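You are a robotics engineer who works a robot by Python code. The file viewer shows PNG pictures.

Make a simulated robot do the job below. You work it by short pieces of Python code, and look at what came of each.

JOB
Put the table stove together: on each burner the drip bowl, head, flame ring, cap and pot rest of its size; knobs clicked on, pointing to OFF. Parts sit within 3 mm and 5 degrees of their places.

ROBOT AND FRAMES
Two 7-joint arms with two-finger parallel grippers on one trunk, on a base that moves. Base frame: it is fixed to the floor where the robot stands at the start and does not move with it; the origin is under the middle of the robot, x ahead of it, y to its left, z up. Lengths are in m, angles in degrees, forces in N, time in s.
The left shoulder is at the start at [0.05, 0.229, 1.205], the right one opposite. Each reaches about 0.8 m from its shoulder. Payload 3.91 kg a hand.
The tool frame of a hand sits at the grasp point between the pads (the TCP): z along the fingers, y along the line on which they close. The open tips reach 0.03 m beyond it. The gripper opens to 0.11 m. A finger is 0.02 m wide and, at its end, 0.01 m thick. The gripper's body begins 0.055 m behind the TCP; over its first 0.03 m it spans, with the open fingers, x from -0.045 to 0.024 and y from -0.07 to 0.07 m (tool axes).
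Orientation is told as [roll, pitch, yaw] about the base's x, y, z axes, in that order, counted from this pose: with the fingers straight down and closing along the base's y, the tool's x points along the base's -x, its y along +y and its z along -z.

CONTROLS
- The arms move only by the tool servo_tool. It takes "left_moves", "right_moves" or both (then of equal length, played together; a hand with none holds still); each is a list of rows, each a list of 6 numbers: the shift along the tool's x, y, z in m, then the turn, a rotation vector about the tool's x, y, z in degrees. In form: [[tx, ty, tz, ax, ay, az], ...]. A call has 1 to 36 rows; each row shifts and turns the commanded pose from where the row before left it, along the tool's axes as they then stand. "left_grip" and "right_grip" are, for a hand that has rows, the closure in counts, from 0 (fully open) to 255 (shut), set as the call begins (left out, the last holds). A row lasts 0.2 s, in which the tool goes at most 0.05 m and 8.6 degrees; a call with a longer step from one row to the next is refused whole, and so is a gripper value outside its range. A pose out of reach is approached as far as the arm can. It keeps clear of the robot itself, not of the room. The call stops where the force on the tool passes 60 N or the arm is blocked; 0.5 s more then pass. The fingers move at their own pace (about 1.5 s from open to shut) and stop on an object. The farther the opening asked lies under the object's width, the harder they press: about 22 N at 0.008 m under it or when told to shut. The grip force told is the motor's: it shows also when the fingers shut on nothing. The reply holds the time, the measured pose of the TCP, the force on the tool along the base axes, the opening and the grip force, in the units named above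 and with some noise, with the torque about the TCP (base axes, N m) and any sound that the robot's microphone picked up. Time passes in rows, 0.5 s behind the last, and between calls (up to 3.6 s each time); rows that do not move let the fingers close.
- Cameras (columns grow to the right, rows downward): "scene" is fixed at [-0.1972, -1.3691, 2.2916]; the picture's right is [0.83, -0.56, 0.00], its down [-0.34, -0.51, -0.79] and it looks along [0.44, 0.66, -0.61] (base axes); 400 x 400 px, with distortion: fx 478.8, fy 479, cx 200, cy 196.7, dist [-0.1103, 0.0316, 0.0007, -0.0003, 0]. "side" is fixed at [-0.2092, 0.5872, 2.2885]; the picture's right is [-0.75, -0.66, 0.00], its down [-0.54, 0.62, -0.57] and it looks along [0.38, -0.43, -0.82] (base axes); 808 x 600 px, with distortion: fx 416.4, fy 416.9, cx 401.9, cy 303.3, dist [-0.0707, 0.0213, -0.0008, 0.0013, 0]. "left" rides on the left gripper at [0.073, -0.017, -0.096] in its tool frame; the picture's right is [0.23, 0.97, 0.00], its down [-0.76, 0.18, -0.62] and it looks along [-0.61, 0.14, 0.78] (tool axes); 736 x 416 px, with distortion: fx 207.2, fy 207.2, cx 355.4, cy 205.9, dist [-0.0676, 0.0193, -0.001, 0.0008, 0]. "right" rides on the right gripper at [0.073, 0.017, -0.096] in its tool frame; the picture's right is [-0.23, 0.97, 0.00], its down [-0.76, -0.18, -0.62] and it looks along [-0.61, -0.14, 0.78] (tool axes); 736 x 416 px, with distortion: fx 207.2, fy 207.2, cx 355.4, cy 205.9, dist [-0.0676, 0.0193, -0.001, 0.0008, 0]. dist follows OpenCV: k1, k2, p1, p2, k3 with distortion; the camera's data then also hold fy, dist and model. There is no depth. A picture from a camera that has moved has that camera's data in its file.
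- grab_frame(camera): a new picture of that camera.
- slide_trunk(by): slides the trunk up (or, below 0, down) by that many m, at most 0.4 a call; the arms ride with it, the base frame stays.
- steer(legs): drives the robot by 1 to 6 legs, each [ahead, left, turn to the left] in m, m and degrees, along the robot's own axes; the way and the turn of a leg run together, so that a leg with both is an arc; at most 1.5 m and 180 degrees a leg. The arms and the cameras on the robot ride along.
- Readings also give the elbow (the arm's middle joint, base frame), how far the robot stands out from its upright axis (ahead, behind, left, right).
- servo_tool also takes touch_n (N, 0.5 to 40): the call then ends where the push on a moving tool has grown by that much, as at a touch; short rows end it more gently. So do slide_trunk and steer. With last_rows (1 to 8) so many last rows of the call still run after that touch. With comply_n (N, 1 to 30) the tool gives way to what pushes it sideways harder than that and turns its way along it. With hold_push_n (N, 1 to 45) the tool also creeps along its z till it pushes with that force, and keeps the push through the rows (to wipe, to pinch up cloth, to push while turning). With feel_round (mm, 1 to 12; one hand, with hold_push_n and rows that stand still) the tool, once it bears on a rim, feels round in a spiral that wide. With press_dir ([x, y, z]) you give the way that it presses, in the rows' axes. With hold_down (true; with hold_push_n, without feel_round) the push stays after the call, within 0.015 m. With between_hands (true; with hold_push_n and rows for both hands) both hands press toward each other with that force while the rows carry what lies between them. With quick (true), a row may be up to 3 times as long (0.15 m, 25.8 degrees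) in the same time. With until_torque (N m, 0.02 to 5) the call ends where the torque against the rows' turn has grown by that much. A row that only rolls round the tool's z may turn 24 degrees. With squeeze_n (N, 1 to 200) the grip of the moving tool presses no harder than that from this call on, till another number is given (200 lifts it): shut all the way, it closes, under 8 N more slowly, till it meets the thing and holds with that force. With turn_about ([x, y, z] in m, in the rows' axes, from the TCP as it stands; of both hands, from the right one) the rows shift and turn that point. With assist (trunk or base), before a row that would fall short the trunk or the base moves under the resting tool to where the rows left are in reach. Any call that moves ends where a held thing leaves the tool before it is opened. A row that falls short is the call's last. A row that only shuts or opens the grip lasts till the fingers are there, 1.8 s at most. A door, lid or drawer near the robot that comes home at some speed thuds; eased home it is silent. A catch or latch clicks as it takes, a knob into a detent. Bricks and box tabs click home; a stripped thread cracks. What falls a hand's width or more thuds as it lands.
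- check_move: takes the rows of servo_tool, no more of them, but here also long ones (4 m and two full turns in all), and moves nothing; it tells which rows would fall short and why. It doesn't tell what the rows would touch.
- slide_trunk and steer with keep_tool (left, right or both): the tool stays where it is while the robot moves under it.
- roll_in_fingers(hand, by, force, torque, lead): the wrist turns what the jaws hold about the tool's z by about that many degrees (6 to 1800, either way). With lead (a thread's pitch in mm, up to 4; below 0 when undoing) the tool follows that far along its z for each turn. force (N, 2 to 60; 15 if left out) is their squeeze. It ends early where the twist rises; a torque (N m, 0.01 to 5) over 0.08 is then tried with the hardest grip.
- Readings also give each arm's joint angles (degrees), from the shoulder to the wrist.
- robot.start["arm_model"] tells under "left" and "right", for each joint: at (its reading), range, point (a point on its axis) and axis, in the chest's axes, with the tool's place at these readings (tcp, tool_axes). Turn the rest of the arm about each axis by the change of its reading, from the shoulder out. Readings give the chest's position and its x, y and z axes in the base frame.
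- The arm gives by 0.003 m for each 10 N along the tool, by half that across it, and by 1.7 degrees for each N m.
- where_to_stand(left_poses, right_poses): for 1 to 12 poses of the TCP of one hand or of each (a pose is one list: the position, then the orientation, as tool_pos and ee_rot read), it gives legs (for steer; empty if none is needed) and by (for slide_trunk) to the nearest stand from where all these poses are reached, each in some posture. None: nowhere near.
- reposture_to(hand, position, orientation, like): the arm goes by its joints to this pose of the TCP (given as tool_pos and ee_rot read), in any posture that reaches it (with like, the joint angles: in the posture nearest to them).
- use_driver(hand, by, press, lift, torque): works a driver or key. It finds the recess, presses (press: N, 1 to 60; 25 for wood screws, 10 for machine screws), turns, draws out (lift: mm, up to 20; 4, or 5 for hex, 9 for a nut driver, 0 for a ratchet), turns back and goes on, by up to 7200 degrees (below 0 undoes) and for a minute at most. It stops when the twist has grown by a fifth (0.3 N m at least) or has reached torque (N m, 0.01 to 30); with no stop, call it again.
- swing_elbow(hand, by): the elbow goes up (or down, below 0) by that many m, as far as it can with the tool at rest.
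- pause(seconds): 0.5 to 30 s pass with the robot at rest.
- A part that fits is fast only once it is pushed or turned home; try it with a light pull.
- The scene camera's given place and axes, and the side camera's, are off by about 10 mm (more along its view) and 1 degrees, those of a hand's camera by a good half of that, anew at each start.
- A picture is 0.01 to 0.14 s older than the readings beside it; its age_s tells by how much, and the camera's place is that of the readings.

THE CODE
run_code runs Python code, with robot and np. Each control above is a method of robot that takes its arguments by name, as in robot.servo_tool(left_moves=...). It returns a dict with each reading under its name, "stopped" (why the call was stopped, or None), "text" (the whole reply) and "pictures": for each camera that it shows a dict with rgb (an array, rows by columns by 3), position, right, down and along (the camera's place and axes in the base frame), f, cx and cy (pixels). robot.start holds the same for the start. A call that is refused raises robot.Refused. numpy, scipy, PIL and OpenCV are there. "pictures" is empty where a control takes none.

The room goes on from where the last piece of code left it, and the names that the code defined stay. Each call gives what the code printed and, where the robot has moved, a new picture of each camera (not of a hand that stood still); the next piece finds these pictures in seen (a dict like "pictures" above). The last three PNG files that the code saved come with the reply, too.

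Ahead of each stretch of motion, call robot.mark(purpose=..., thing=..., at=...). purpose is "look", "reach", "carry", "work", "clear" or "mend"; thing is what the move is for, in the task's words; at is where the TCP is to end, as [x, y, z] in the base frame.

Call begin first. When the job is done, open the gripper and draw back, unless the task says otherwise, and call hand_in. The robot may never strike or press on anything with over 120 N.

Request:
begin()

```text
The code runs in /workdir/runs/start0.
time_s: 0.0
left_tool_pos: [0.3904, 0.1469, 1.2535]
left_ee_rot: [0.1, 0.0, 0.0]
left_force: [0.6, 0.6, 0.2]
left_wrist_torque: [0.0, -0.01, 0.01]
left_width: 0.11
left_gripper_force: 0.0
left_joint angles: [122.1, 37.6, -86.0, 99.8, 120.3, -107.8, 67.8]
left_elbow: [0.2671, 0.4026, 1.3414]
right_tool_pos: [0.392, -0.141, 1.1985]
right_ee_rot: [0.1, 0.0, 0.0]
right_force: [-0.1, -0.6, 0.6]
right_wrist_torque: [-0.01, 0.0, -0.01]
right_width: 0.1099
right_gripper_force: 0.1
right_joint angles: [110.0, 38.5, -79.9, 106.3, -67.9, 106.5, -107.6]
right_elbow: [0.2888, -0.4059, 1.2943]
trunk travel left (down, up): [-0.425, 0.078]
robot x, y, heading: [-0.0013, 0.0014, 0.0]
stands out: [0.437, 0.295, 0.464, 0.47]
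chest position: [0.0012, 0.0004, 1.2052]
chest axes: [[1.0, 0.0, 0.0], [0.0, 1.0, 0.0], [0.0, 0.0, 1.0]]
at 0 s; pictures: scene, right, left, side
```

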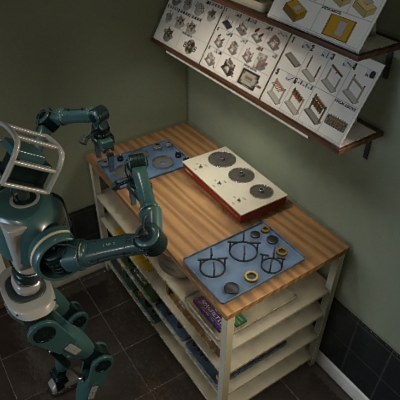

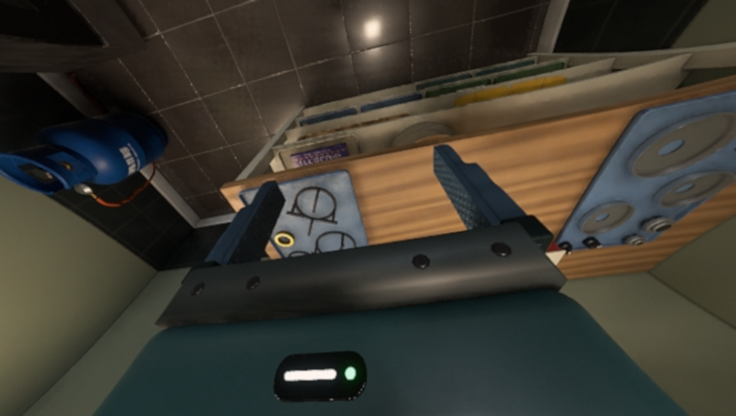

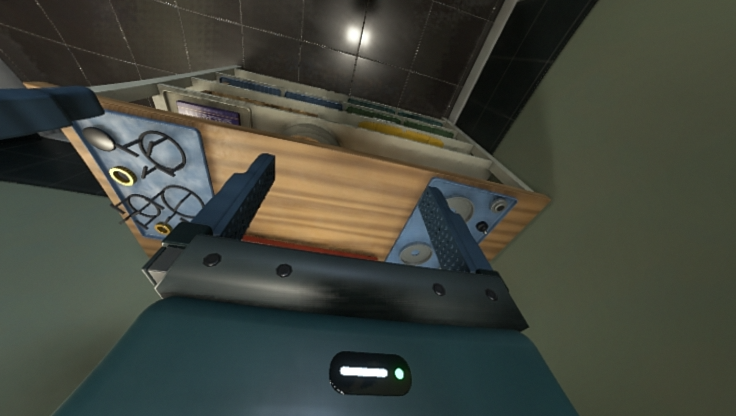

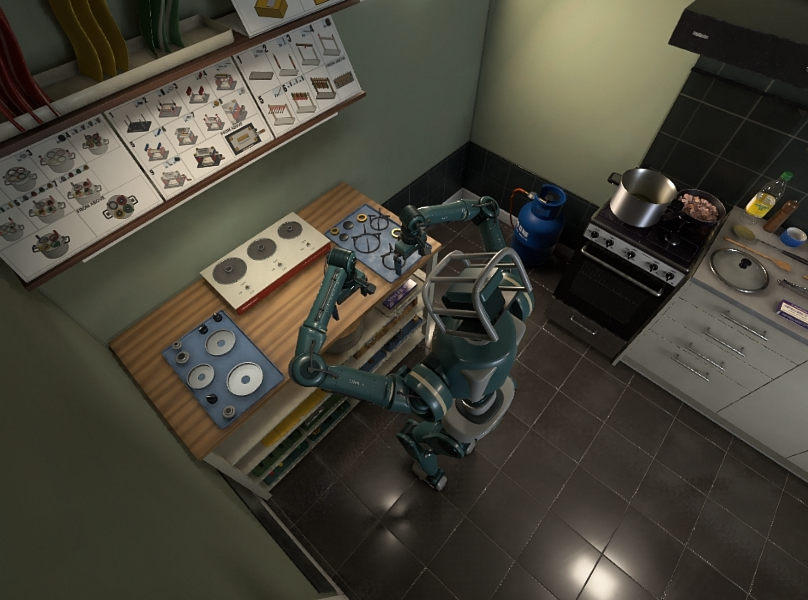

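```python
import cv2, json
from PIL import Image
S=robot.start
print(S.keys())
print(S['text'])
for k,v in S['pictures'].items():
    print(k,{a:(b if a!='rgb' else b.shape) for a,b in v.items()})
print(json.dumps(S['arm_model'],default=str))
def crop(p,box,s,name):
    im=Image.fromarray(p['rgb'] if isinstance(p,dict) else p).crop(box)
    im=im.resize((int(im.width*s),int(im.height*s)),Image.LANCZOS); im.save(name)
crop(S['pictures']['scene'],(70,110,370,330),4,'a.png')
crop(S['pictures']['side'],(140,170,450,450),4,'b.png')
```

```text
dict_keys(['stopped', 'text', 'time_s', 'left_tool_pos', 'left_ee_rot', 'left_force', 'left_wrist_torque', 'left_width', 'left_gripper_force', 'left_joint angles', 'left_elbow', 'right_tool_pos', 'right_ee_rot', 'right_force', 'right_wrist_torque', 'right_width', 'right_gripper_force', 'right_joint angles', 'right_elbow', 'trunk travel left (down, up)', 'robot x, y, heading', 'stands out', 'chest position', 'chest axes', 'pictures', 'arm_model'])
time_s: 0.0
left_tool_pos: [0.3904, 0.1469, 1.2535]
left_ee_rot: [0.1, 0.0, 0.0]
left_force: [0.6, 0.6, 0.2]
left_wrist_torque: [0.0, -0.01, 0.01]
left_width: 0.11
left_gripper_force: 0.0
left_joint angles: [122.1, 37.6, -86.0, 99.8, 120.3, -107.8, 67.8]
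left_elbow: [0.2671, 0.4026, 1.3414]
right_tool_pos: [0.392, -0.141, 1.1985]
right_ee_rot: [0.1, 0.0, 0.0]
right_force: [-0.1, -0.6, 0.6]
right_wrist_torque: [-0.01, 0.0, -0.01]
right_width: 0.1099
right_gripper_force: 0.1
right_joint angles: [110.0, 38.5, -79.9, 106.3, -67.9, 106.5, -107.6]
right_elbow: [0.2888, -0.4059, 1.2943]
trunk travel left (down, up): [-0.425, 0.078]
robot x, y, heading: [-0.0013, 0.0014, 0.0]
stands out: [0.437, 0.295, 0.464, 0.47]
chest position: [0.0012, 0.0004, 1.2052]
chest axes: [[1.0, 0.0, 0.0], [0.0, 1.0, 0.0], [0.0, 0.0, 1.0]]
scene {'position': array([-0.1972, -1.3691,  2.2916]), 'right': array([ 0.8299, -0.5578,  0.    ]), 'down': array([-0.3425, -0.5096, -0.7893]), 'along': array([ 0.4403,  0.655 , -0.614 ]), 'f': 478.8, 'cx': 200.0, 'cy': 196.7, 'fy': 479.0, 'dist': array([-0.1103,  0.0316,  0.0007, -0.0003,  0.    ]), 'model': 'radial', 'age_s': 0.115, 'rgb': (400, 400, 3)}
right {'position': array([ 0.3203, -0.1239,  1.2927]), 'right': array([0.2266, 0.974 , 0.0012]), 'down': array([ 0.7619, -0.1779,  0.6228]), 'along': array([ 0.6067, -0.1402, -0.7825]), 'f': 207.2, 'cx': 355.4, 'cy': 205.9, 'fy': 207.2, 'dist': array([-0.0676,  0.0193, -0.001 ,  0.0008,  0.    ]), 'model': 'radial', 'age_s': 0.116, 'rgb': (416, 736, 3)}
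left {'position': array([0.3177, 0.1305, 1.3487]), 'right': array([-2.273e-01,  9.738e-01,  6.000e-04]), 'down': array([0.7617, 0.1773, 0.6232]), 'along': array([ 0.6067,  0.1421, -0.7821]), 'f': 207.2, 'cx': 355.4, 'cy': 205.9, 'fy': 207.2, 'dist': array([-0.0676,  0.0193, -0.001 ,  0.0008,  0.    ]), 'model': 'radial', 'age_s': 0.105, 'rgb': (416, 736, 3)}
side {'position': array([-0.2092,  0.5872,  2.2885]), 'right': array([-0.7534, -0.6575,  0.    ]), 'down': array([-0.5399,  0.6186, -0.5708]), 'along': array([ 0.3753, -0.43  , -0.8211]), 'f': 416.4, 'cx': 401.9, 'cy': 303.3, 'fy': 416.9, 'dist': array([-0.0707,  0.0213, -0.0008,  0.0013,  0.    ]), 'model': 'radial', 'age_s': 0.123, 'rgb': (600, 808, 3)}
{"left": {"at": [122.07, 37.65, -85.98, 99.8, 120.28, -107.78, 67.81], "range": [[-66.0, 170.0], [-23.0, 147.0], [-147.0, 147.0], [2.0, 144.0], [-164.0, 164.0], [-115.0, 115.0], [-172.0, 172.0]], "point": [[0.05, 0.1646, 0.0], [0.05, 0.229, 0.0], [0.1124, 0.2858, 0.0391], [0.2676, 0.4025, 0.138], [0.3168, 0.3272, 0.1769], [0.3898, 0.1472, 0.2393], [0.3898, 0.1472, 0.1843]], "axis": [[0.0, -1.0, 0.0], [-0.5309, 0.0, 0.8474], [-0.671, -0.6108, -0.4204], [0.566, -0.0556, -0.8226], [-0.3579, 0.8823, -0.3058], [-0.9267, -0.3757, 0.0007], [0.0004, 0.0008, 1.0]], "slides": [false, false, false, false, false, false, false], "tcp": [0.3897, 0.1471, 0.0493], "tool_axes": [[-1.0, 0.0022, 0.0004], [0.0022, 1.0, -0.0008], [-0.0004, -0.0008, -1.0]]}, "right": {"at": [109.96, 38.52, -79.87, 106.27, -67.88, 106.55, -107.57], "range": [[-66.0, 170.0], [-23.0, 147.0], [-147.0, 147.0], [2.0, 144.0], [-164.0, 164.0], [-115.0, 115.0], [-172.0, 172.0]], "point": [[0.05, -0.1646, 0.0], [0.05, -0.229, 0.0], [0.1184, -0.2869, 0.0248], [0.2883, -0.4067, 0.0903], [0.3331, -0.3266, 0.1249], [0.3921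, -0.1401, 0.183], [0.3922, -0.1402, 0.128]], "axis": [[0.0, -1.0, 0.0], [0.3414, 0.0, -0.9399], [0.7354, -0.6228, 0.2671], [-0.4391, -0.1376, 0.8878], [0.2894, 0.9138, 0.2848], [-0.9533, 0.3021, -0.0005], [0.0005, -0.0001, -1.0]], "slides": [false, false, false, false, false, false, false], "tcp": [0.3922, -0.1402, -0.007], "tool_axes": [[-1.0, 0.0002, -0.0005], [0.0002, 1.0, -0.0001], [0.0005, -0.0001, -1.0]]}}
at 0 s; pictures: a.png, b.png
```

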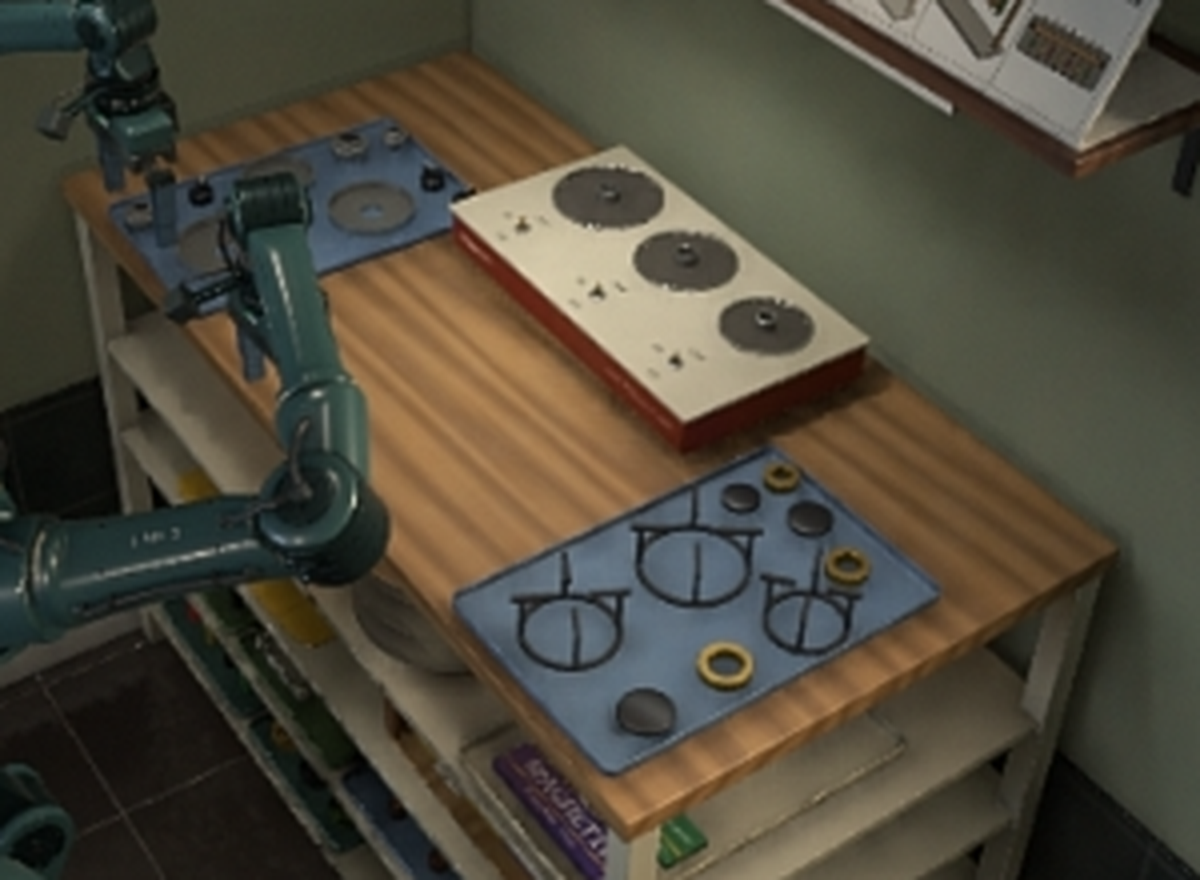

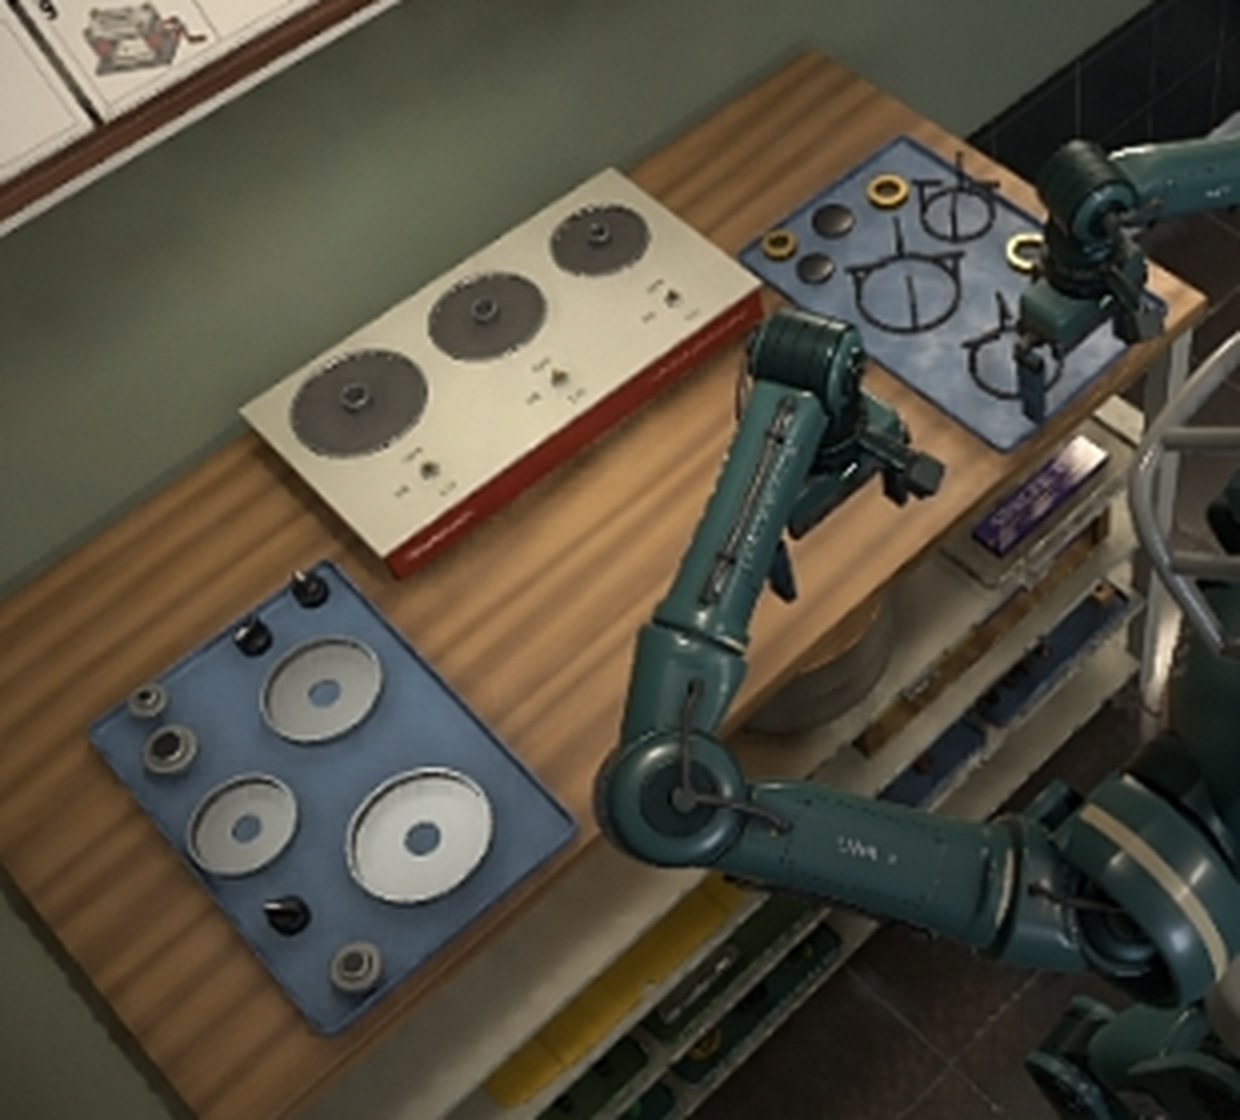

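```python
from scipy.spatial.transform import Rotation as Rot
from scipy.optimize import least_squares
def grab(cam,n=1):
    ps=[robot.grab_frame(camera=cam) for _ in range(n)]
    out=[]
    for r in ps:
        out.append(r['pictures'][cam] if 'pictures' in r else r)
    p=dict(out[-1])
    p['rgb']=np.clip(np.mean([o['rgb'].astype(float) for o in out],0)+.5,0,255).astype(np.uint8)
    for k in ['position','right','down','along']:
        p[k]=np.mean([o[k] for o in out],0)
    return p
def Km(p): return np.array([[p['f'],0,p['cx']],[0,p['fy'],p['cy']],[0,0,1.]])
def Rm(p): return np.array([p['right'],p['down'],p['along']]).T
def ray(p,uv):
    uv=np.array(uv,float).reshape(-1,1,2)
    n=cv2.undistortPointsIter(uv,Km(p),np.array(p['dist']),None,None,(3,50,1e-9)).reshape(-1,2)
    d=np.c_[n,np.ones(len(n))]@Rm(p).T
    return d/np.linalg.norm(d,axis=1)[:,None]
def onz(p,uv,z):
    d=ray(p,uv); o=np.array(p['position']); t=(z-o[2])/d[:,2]
    return np.squeeze(o+d*t[:,None])
def proj(p,X):
    X=np.array(X,float).reshape(-1,3); c=(X-p['position'])@Rm(p)
    x=c[:,0]/c[:,2]; y=c[:,1]/c[:,2]; k1,k2,p1,p2,k3=p['dist']; r2=x*x+y*y
    f=1+k1*r2+k2*r2*r2+k3*r2**3
    xd=x*f+2*p1*x*y+p2*(r2+2*x*x); yd=y*f+p1*(r2+2*y*y)+2*p2*x*y
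    return np.squeeze(np.c_[p['f']*xd+p['cx'],p['fy']*yd+p['cy']])
def tri(obs):
    A=np.zeros((3,3));b=np.zeros(3)
    for p,uv in obs:
        d=ray(p,uv)[0];M=np.eye(3)-np.outer(d,d);A+=M;b+=M@p['position']
    X=np.linalg.solve(A,b)
    return X,[np.round(proj(p,X)-uv,1) for p,uv in obs]
sc0=grab('scene',8); sd0=grab('side',8); L0=grab('left',4); R0=grab('right',4)
ca=lambda x,y:(70+(x+.5)/4-.5,110+(y+.5)/4-.5)
cb=lambda x,y:(140+(x+.5)/4-.5,170+(y+.5)/4-.5)
pairs={'stoveFL':((451,207),(386,558)),'stoveBL':((622,146),(240,411)),'stoveBR':((869,341),(612,168)),'stoveFR':((684,421),(765,286)),
'tabBR':((1117,545),(808,47)),'tabFR':((628,826),(1207,294)),'matR_BL':((771,447),(738,255)),'matR_BR':((941,594),(903,136)),'matR_FL':((454,598),(1008,450)),
'matL_BL':((388,119),(88,735)),'matL_FL':((108,208),(325,1035)),'b1':((609,190),(354,395)),'b2':((686,250),(484,308)),'b3':((766,314),(599,231)),
'k1':((522,224),(429,468)),'k2':((597,291),(559,376)),'k3':((675,359),(672,297)),'bowlM':((372,210),(323,692)),'ringS':((781,475),(778,243)),'ringM':((847,565),(888,190)),'capS':((741,497),(815,268)),'capM':((810,517),(832,220))}
for k,(a,b) in pairs.items():
    X,e=tri([(sc0,ca(*a)),(sd0,cb(*b))]);print(k,X.round(4),e)
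crop(sd0,(150,300,300,440),8,'a.png');crop(sd0,(190,195,350,325),8,'b.png');crop(sc0,(175,210,315,310),9,'c.png')
```

```text
stoveFL [0.8511 0.3391 0.9657] [array([ 1.1, -1.3]), array([1.4, 1.7])]
stoveBL [1.1121 0.3323 0.9708] [array([ 1.1, -1.6]), array([1.7, 2. ])]
stoveBR [ 1.1014 -0.1581  0.9655] [array([ 1.1, -1.5]), array([1.1, 1.6])]
stoveFR [ 0.8387 -0.1504  0.9613] [array([ 0.9, -1. ]), array([0.9, 1.1])]
tabBR [ 1.152  -0.5091  0.8954] [array([ 1.4, -1.8]), array([1.1, 1.6])]
tabFR [ 0.5039 -0.5112  0.8905] [array([ 1.7, -1.6]), array([1.3, 1.4])]
matR_BL [ 0.9349 -0.191   0.9097] [array([ 1.3, -1.5]), array([1.2, 1.6])]
matR_BR [ 0.936  -0.4622  0.9043] [array([ 1.3, -1.6]), array([1. , 1.4])]
matR_FL [ 0.5195 -0.1893  0.9039] [array([ 1.3, -1.1]), array([1.1, 1.2])]
matL_BL [0.9386 0.6417 0.9158] [array([ 1.2, -1.5]), array([2.1, 2.2])]
matL_FL [0.526  0.6578 0.9139] [array([ 2. , -1.8]), array([3., 3.])]
b1 [1.0271 0.2437 0.9816] [array([ 1.3, -1.7]), array([1.8, 2.1])]
b2 [1.0213 0.0812 0.9843] [array([ 1.1, -1.4]), array([1.3, 1.7])]
b3 [ 1.0166 -0.0729  0.9854] [array([ 1. , -1.3]), array([1.1, 1.5])]
k1 [0.8976 0.2475 0.9756] [array([ 1.3, -1.6]), array([1.6, 2. ])]
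k2 [0.8938 0.0847 0.9739] [array([ 1.3, -1.6]), array([1.5, 1.9])]
k3 [ 0.8915 -0.0672  0.9717] [array([ 1.2, -1.4]), array([1.2, 1.6])]
bowlM [0.8089 0.4626 0.9117] [array([ 1.5, -1.7]), array([2.1, 2.3])]
ringS [ 0.9135 -0.2337  0.9104] [array([ 1.3, -1.5]), array([1.2, 1.6])]
ringM [ 0.88   -0.3796  0.9095] [array([ 1.3, -1.5]), array([1.1, 1.4])]
capS [ 0.8555 -0.2357  0.9083] [array([ 1.3, -1.4]), array([1.1, 1.4])]
capM [ 0.8958 -0.302   0.9087] [array([ 1.2, -1.4]), array([1. , 1.4])]
at 0 s; pictures: a.png, b.png, c.png
```

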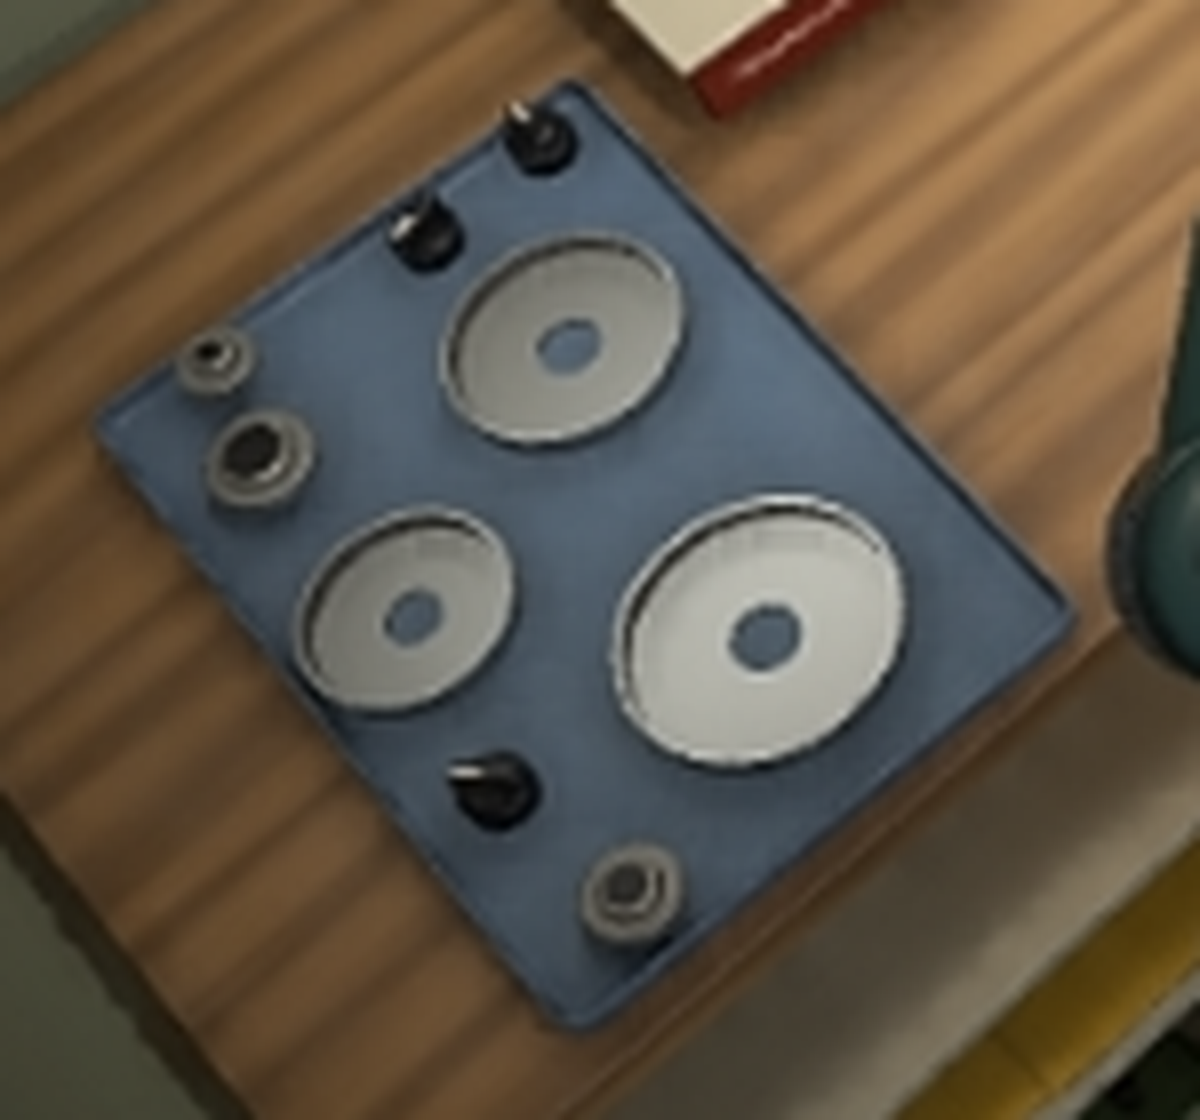

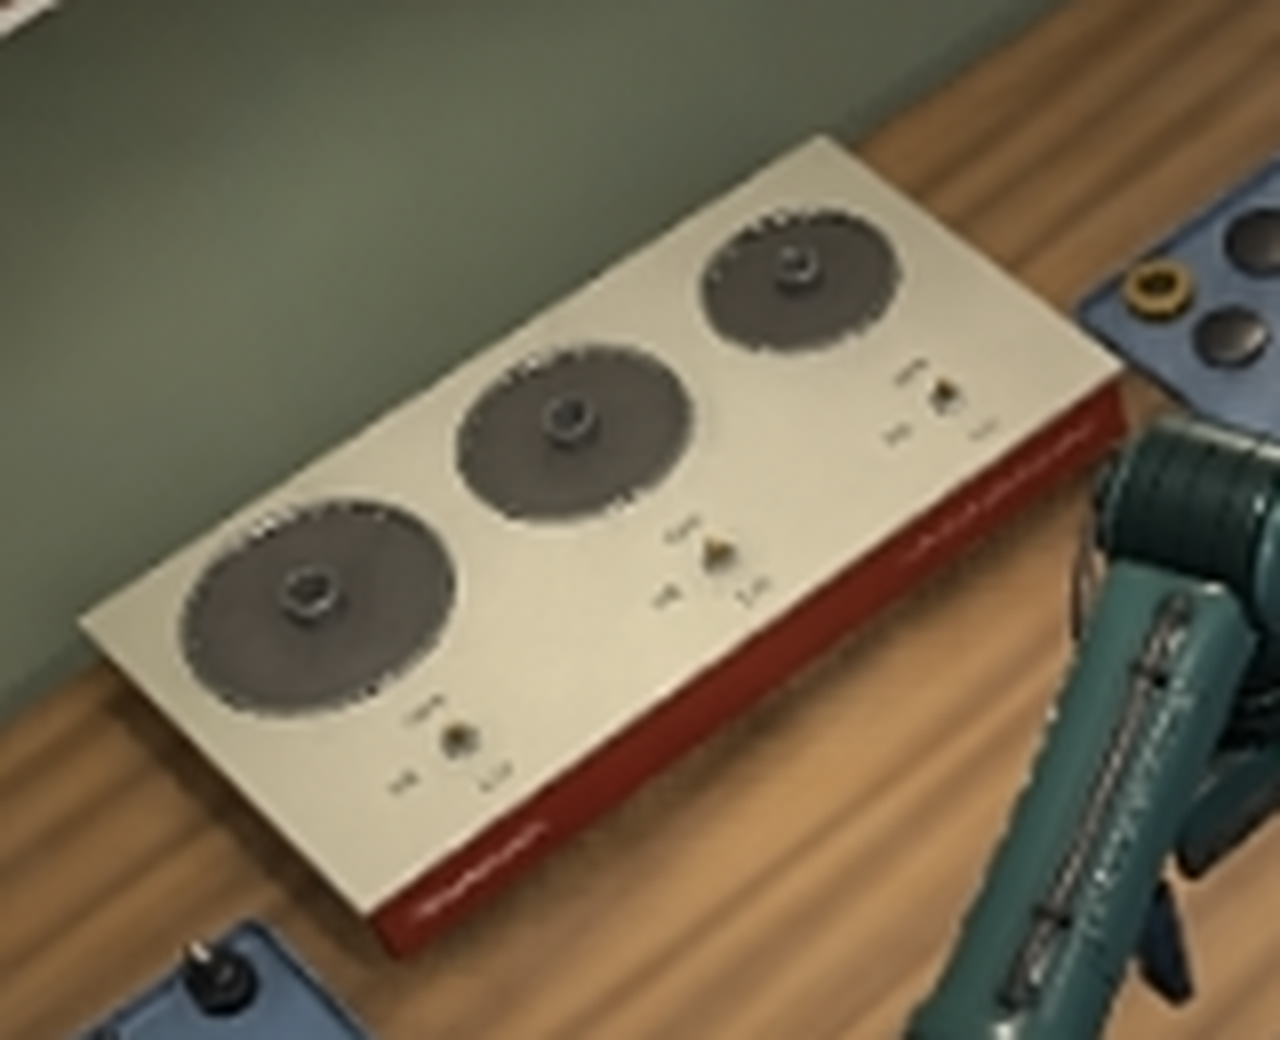

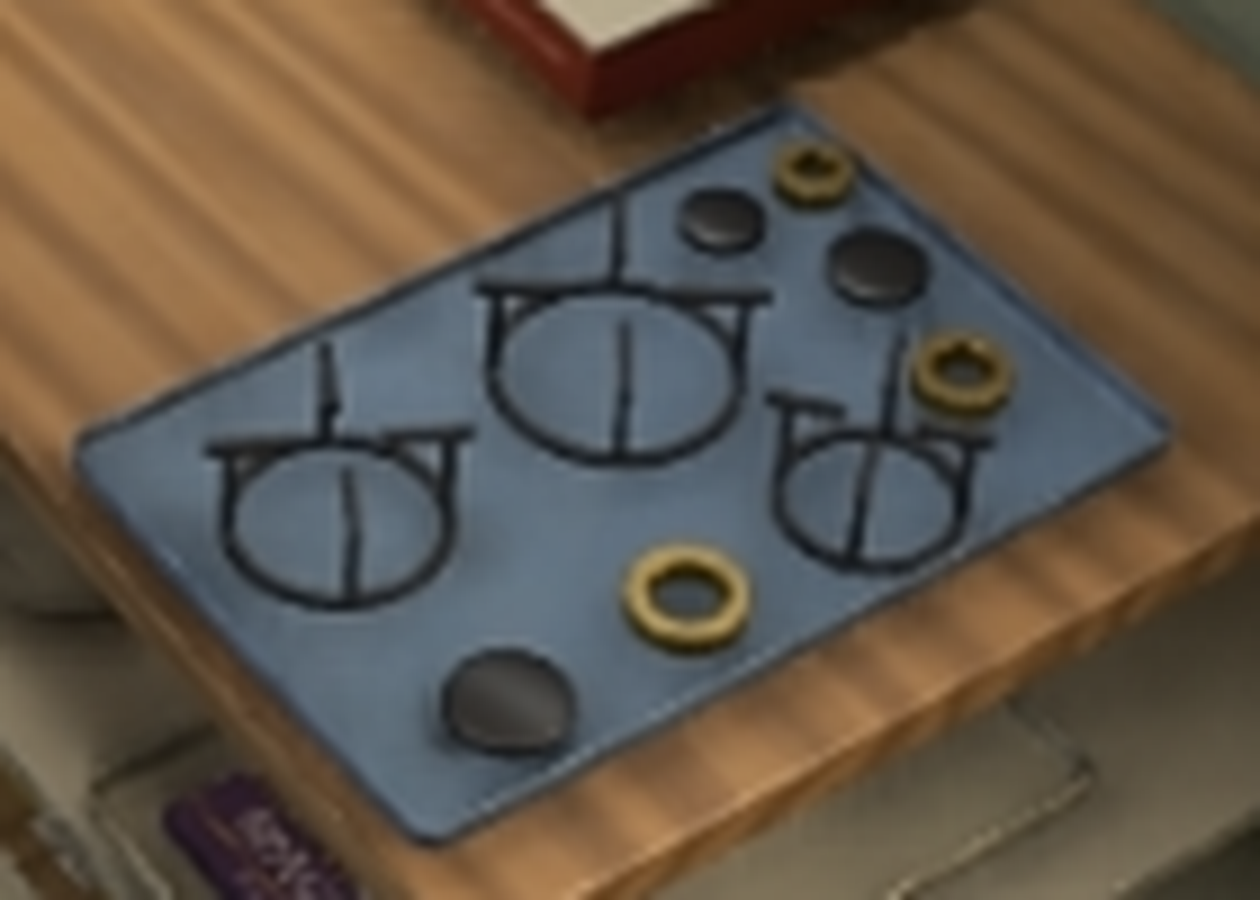

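```python
def wts(**k):
    try:
        r=robot.where_to_stand(**k); return r['text']
    except robot.Refused as e: return 'REF '+str(e)
for P in [[1.02,0.244,1.0,0,0,0],[1.02,-0.073,1.0,0,0,0],[0.96,0.244,1.0,0,0,0],[1.02,0.244,1.0,0,-30,0],[1.02,0.244,1.0,0,-45,0],[0.89,0.244,1.0,0,0,0]]:
    print(P,wts(left_poses=[P]))
print(wts(left_poses=[[1.02,0.244,1.0,0,0,0],[0.6,0.5,0.93,0,0,0]]))
crop(sc0,(130,0,400,200),4,'a.png');crop(sd0,(0,0,400,300),3,'b.png');crop(sc0,(0,100,200,400),4,'c.png')
```

```text
[1.02, 0.244, 1.0, 0, 0, 0] legs: [[0.225, 0.375, 0.0], [0.0, 0.0, -90.0]]
by: 0.0
[1.02, -0.073, 1.0, 0, 0, 0] legs: [[0.825, -0.825, 0.0]]
by: 0.0
[0.96, 0.244, 1.0, 0, 0, 0] legs: [[0.225, 0.375, 0.0], [0.0, 0.0, -90.0]]
by: 0.0
[1.02, 0.244, 1.0, 0, -30, 0] legs: [[0.225, 0.375, 0.0], [0.0, 0.0, -90.0]]
by: 0.0
[1.02, 0.244, 1.0, 0, -45, 0] legs: [[0.225, 0.375, 0.0], [0.0, 0.0, -60.0]]
by: 0.0
[0.89, 0.244, 1.0, 0, 0, 0] legs: [[0.225, 0.375, 0.0], [0.0, 0.0, -60.0]]
by: 0.0
legs: [[0.225, 0.375, 0.0], [0.0, 0.0, -90.0]]
by: 0.0
at 0 s; pictures: scene, side, a.png, b.png, c.png
```

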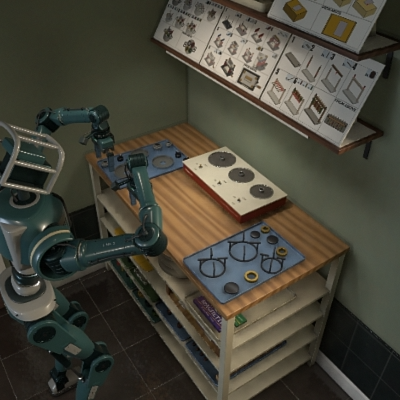

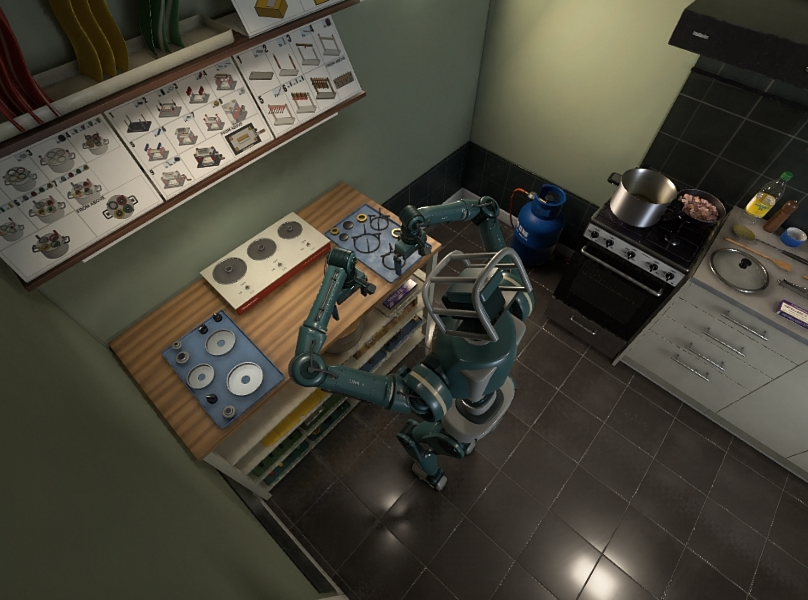

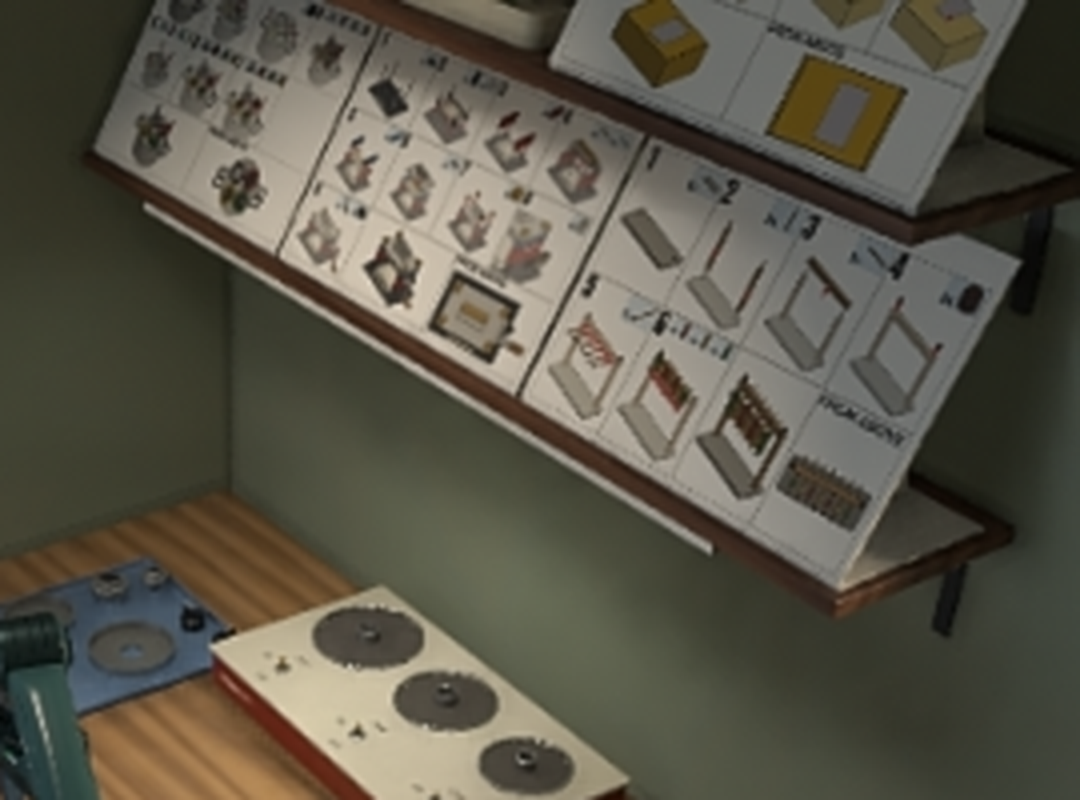

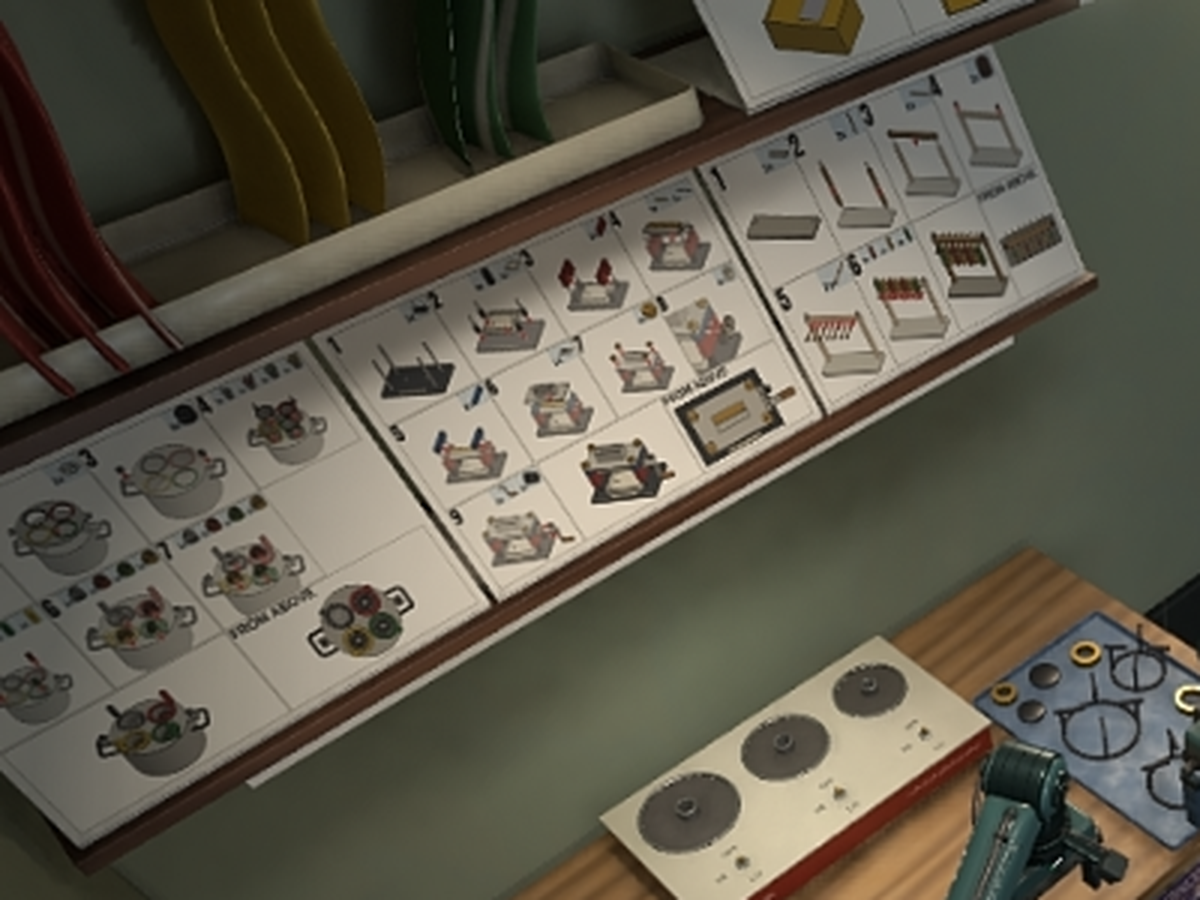

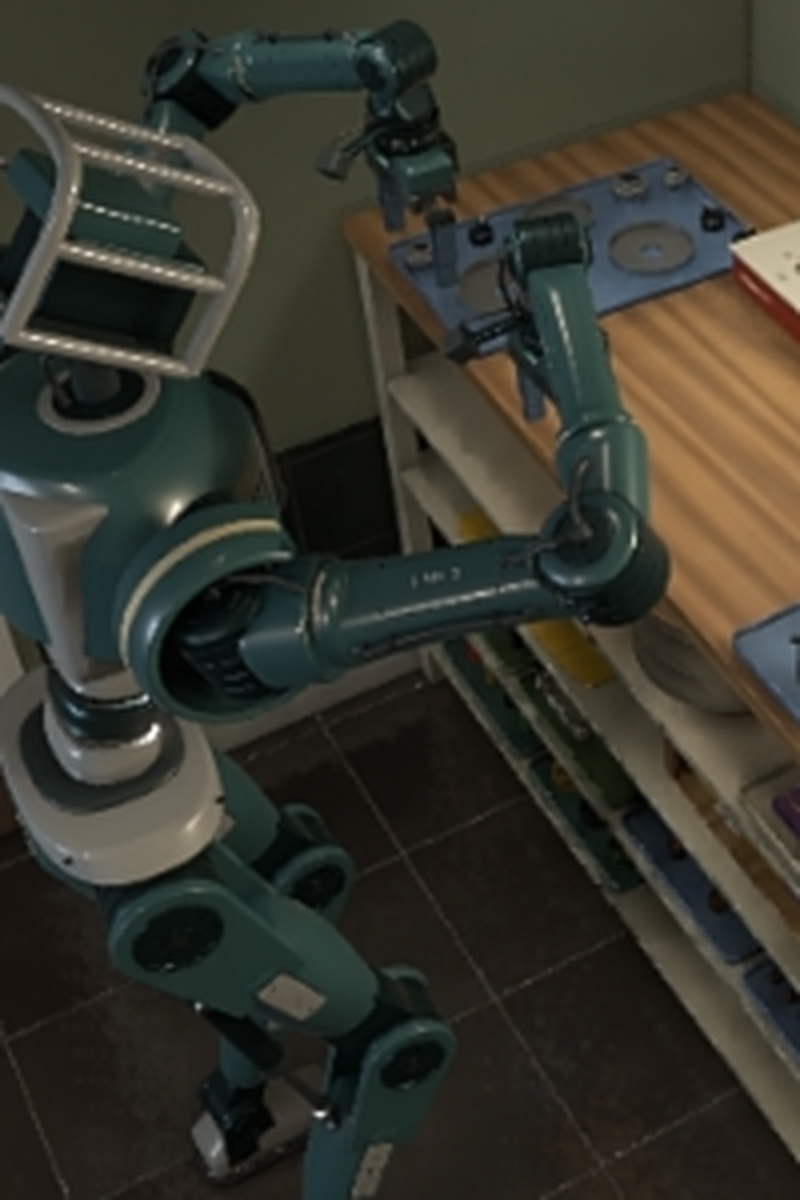

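```python
print('shelf',tri([(sc0,(338.7,150)),(sd0,(365,92.7))]), tri([(sc0,(152,39)),(sd0,(26,287))]))
AM=S['arm_model']
def rot(rpy): # tool axes (columns) in base frame
    return Rot.from_euler('xyz',rpy,degrees=True).as_matrix()@np.diag([-1.,1,-1])
def rpy(Rt): return Rot.from_matrix(Rt@np.diag([-1.,1,-1])).as_euler('xyz',degrees=True)
def fk(h,q,pts=False):
    m=AM[h];Rr=np.eye(3);t=np.zeros(3);P=[];A=[]
    for i in range(7):
        a=np.array(m['axis'][i]);a=a/np.linalg.norm(a);p=np.array(m['point'][i])
        P.append(Rr@p+t);A.append(Rr@a)
        Ri=Rot.from_rotvec(a*np.radians(q[i]-m['at'][i])).as_matrix()
        t=t+Rr@(p-Ri@p);Rr=Rr@Ri
    X=Rr@np.array(m['tcp'])+t;T=Rr@np.array(m['tool_axes']).T
    return (X,T,np.array(P),np.array(A)) if pts else (X,T)
for q4 in [2,10,20,30,45]:
    q=list(AM['left']['at']);q[3]=q4
    X,T,P,A=fk('left',q,True);print(q4,np.linalg.norm(P[5]-P[1]))
for P in [[1.05,0.244,1.0,0,0,0],[1.08,0.244,1.0,0,0,0],[1.11,0.244,1.0,0,0,0],[0.8,0.244,1.0,0,0,0],[0.83,0.244,1.0,0,0,0],[0.86,0.244,1.0,0,0,0],[0.75,0.244,1.0,0,0,0],[0.7,0.244,1.0,0,0,0],[1.02,0.244,1.0,0,0,-90],[1.02,0.08,1.0,0,0,-90]]:
    print(P,wts(left_poses=[P]).replace('\n',' '))
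for P in [[1.02,0.244,1.0,0,0,0],[1.02,0.08,1.0,0,0,0],[1.02,-0.073,1.0,0,0,0]]:
    print('R',P,wts(right_poses=[P]).replace('\n',' '))
```

```text
shelf (array([ 0.93959051, -0.51097791,  1.44442572]), [array([ 0.4, -0.6]), array([0.3, 0.6])]) (array([0.94546298, 0.76411898, 1.4503607 ]), [array([ 0.8, -1.5]), array([2.6, 2.5])])
2 0.610551059315141
10 0.6111146917264061
20 0.6076346063759025
30 0.5995313292917257
45 0.5788524696621434
[1.05, 0.244, 1.0, 0, 0, 0] legs: None by: None
[1.08, 0.244, 1.0, 0, 0, 0] legs: None by: None
[1.11, 0.244, 1.0, 0, 0, 0] legs: None by: None
[0.8, 0.244, 1.0, 0, 0, 0] legs: [[0.15, 0.075, 0.0], [0.0, 0.0, -30.0]] by: 0.0
[0.83, 0.244, 1.0, 0, 0, 0] legs: [[0.15, 0.0, 0.0], [0.0, 0.0, -60.0]] by: 0.0
[0.86, 0.244, 1.0, 0, 0, 0] legs: [[0.15, 0.15, 0.0], [0.0, 0.0, -60.0]] by: 0.0
[0.75, 0.244, 1.0, 0, 0, 0] legs: [[0.15, 0.0, 0.0], [0.0, 0.0, -15.0]] by: 0.0
[0.7, 0.244, 1.0, 0, 0, 0] legs: [[0.15, 0.0, 0.0], [0.0, 0.0, -15.0]] by: 0.0
[1.02, 0.244, 1.0, 0, 0, -90] legs: [[0.225, 0.375, 0.0], [0.0, 0.0, -90.0]] by: 0.0
[1.02, 0.08, 1.0, 0, 0, -90] legs: None by: None
R [1.02, 0.244, 1.0, 0, 0, 0] legs: [[0.225, 0.375, 0.0], [0.0, 0.0, 60.0]] by: 0.0
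R [1.02, 0.08, 1.0, 0, 0, 0] legs: None by: None
R [1.02, -0.073, 1.0, 0, 0, 0] legs: None by: None
at 0 s; pictures: scene, side
```

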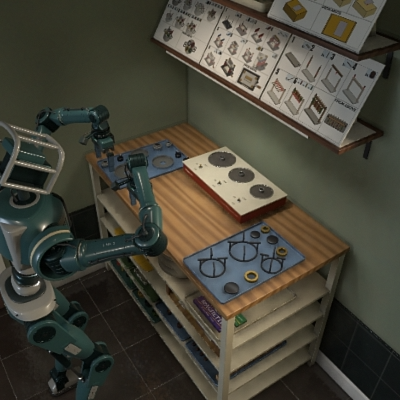

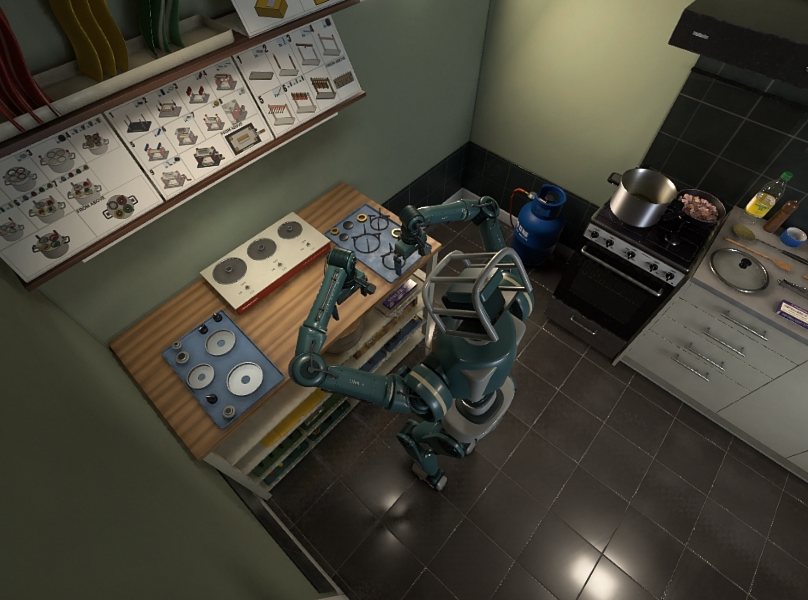

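```python
def gam(p,g=0.65):
    q=dict(p);q['rgb']=(255*(p['rgb']/255.)**g).astype(np.uint8);return q
crop(gam(sd0),(370,330,550,510),6,'a.png');crop(gam(sc0),(0,220,180,400),6,'b.png');crop(gam(R0),(200,30,736,260),2.5,'c.png')
```

```text
at 0 s; pictures: a.png, b.png, c.png
```

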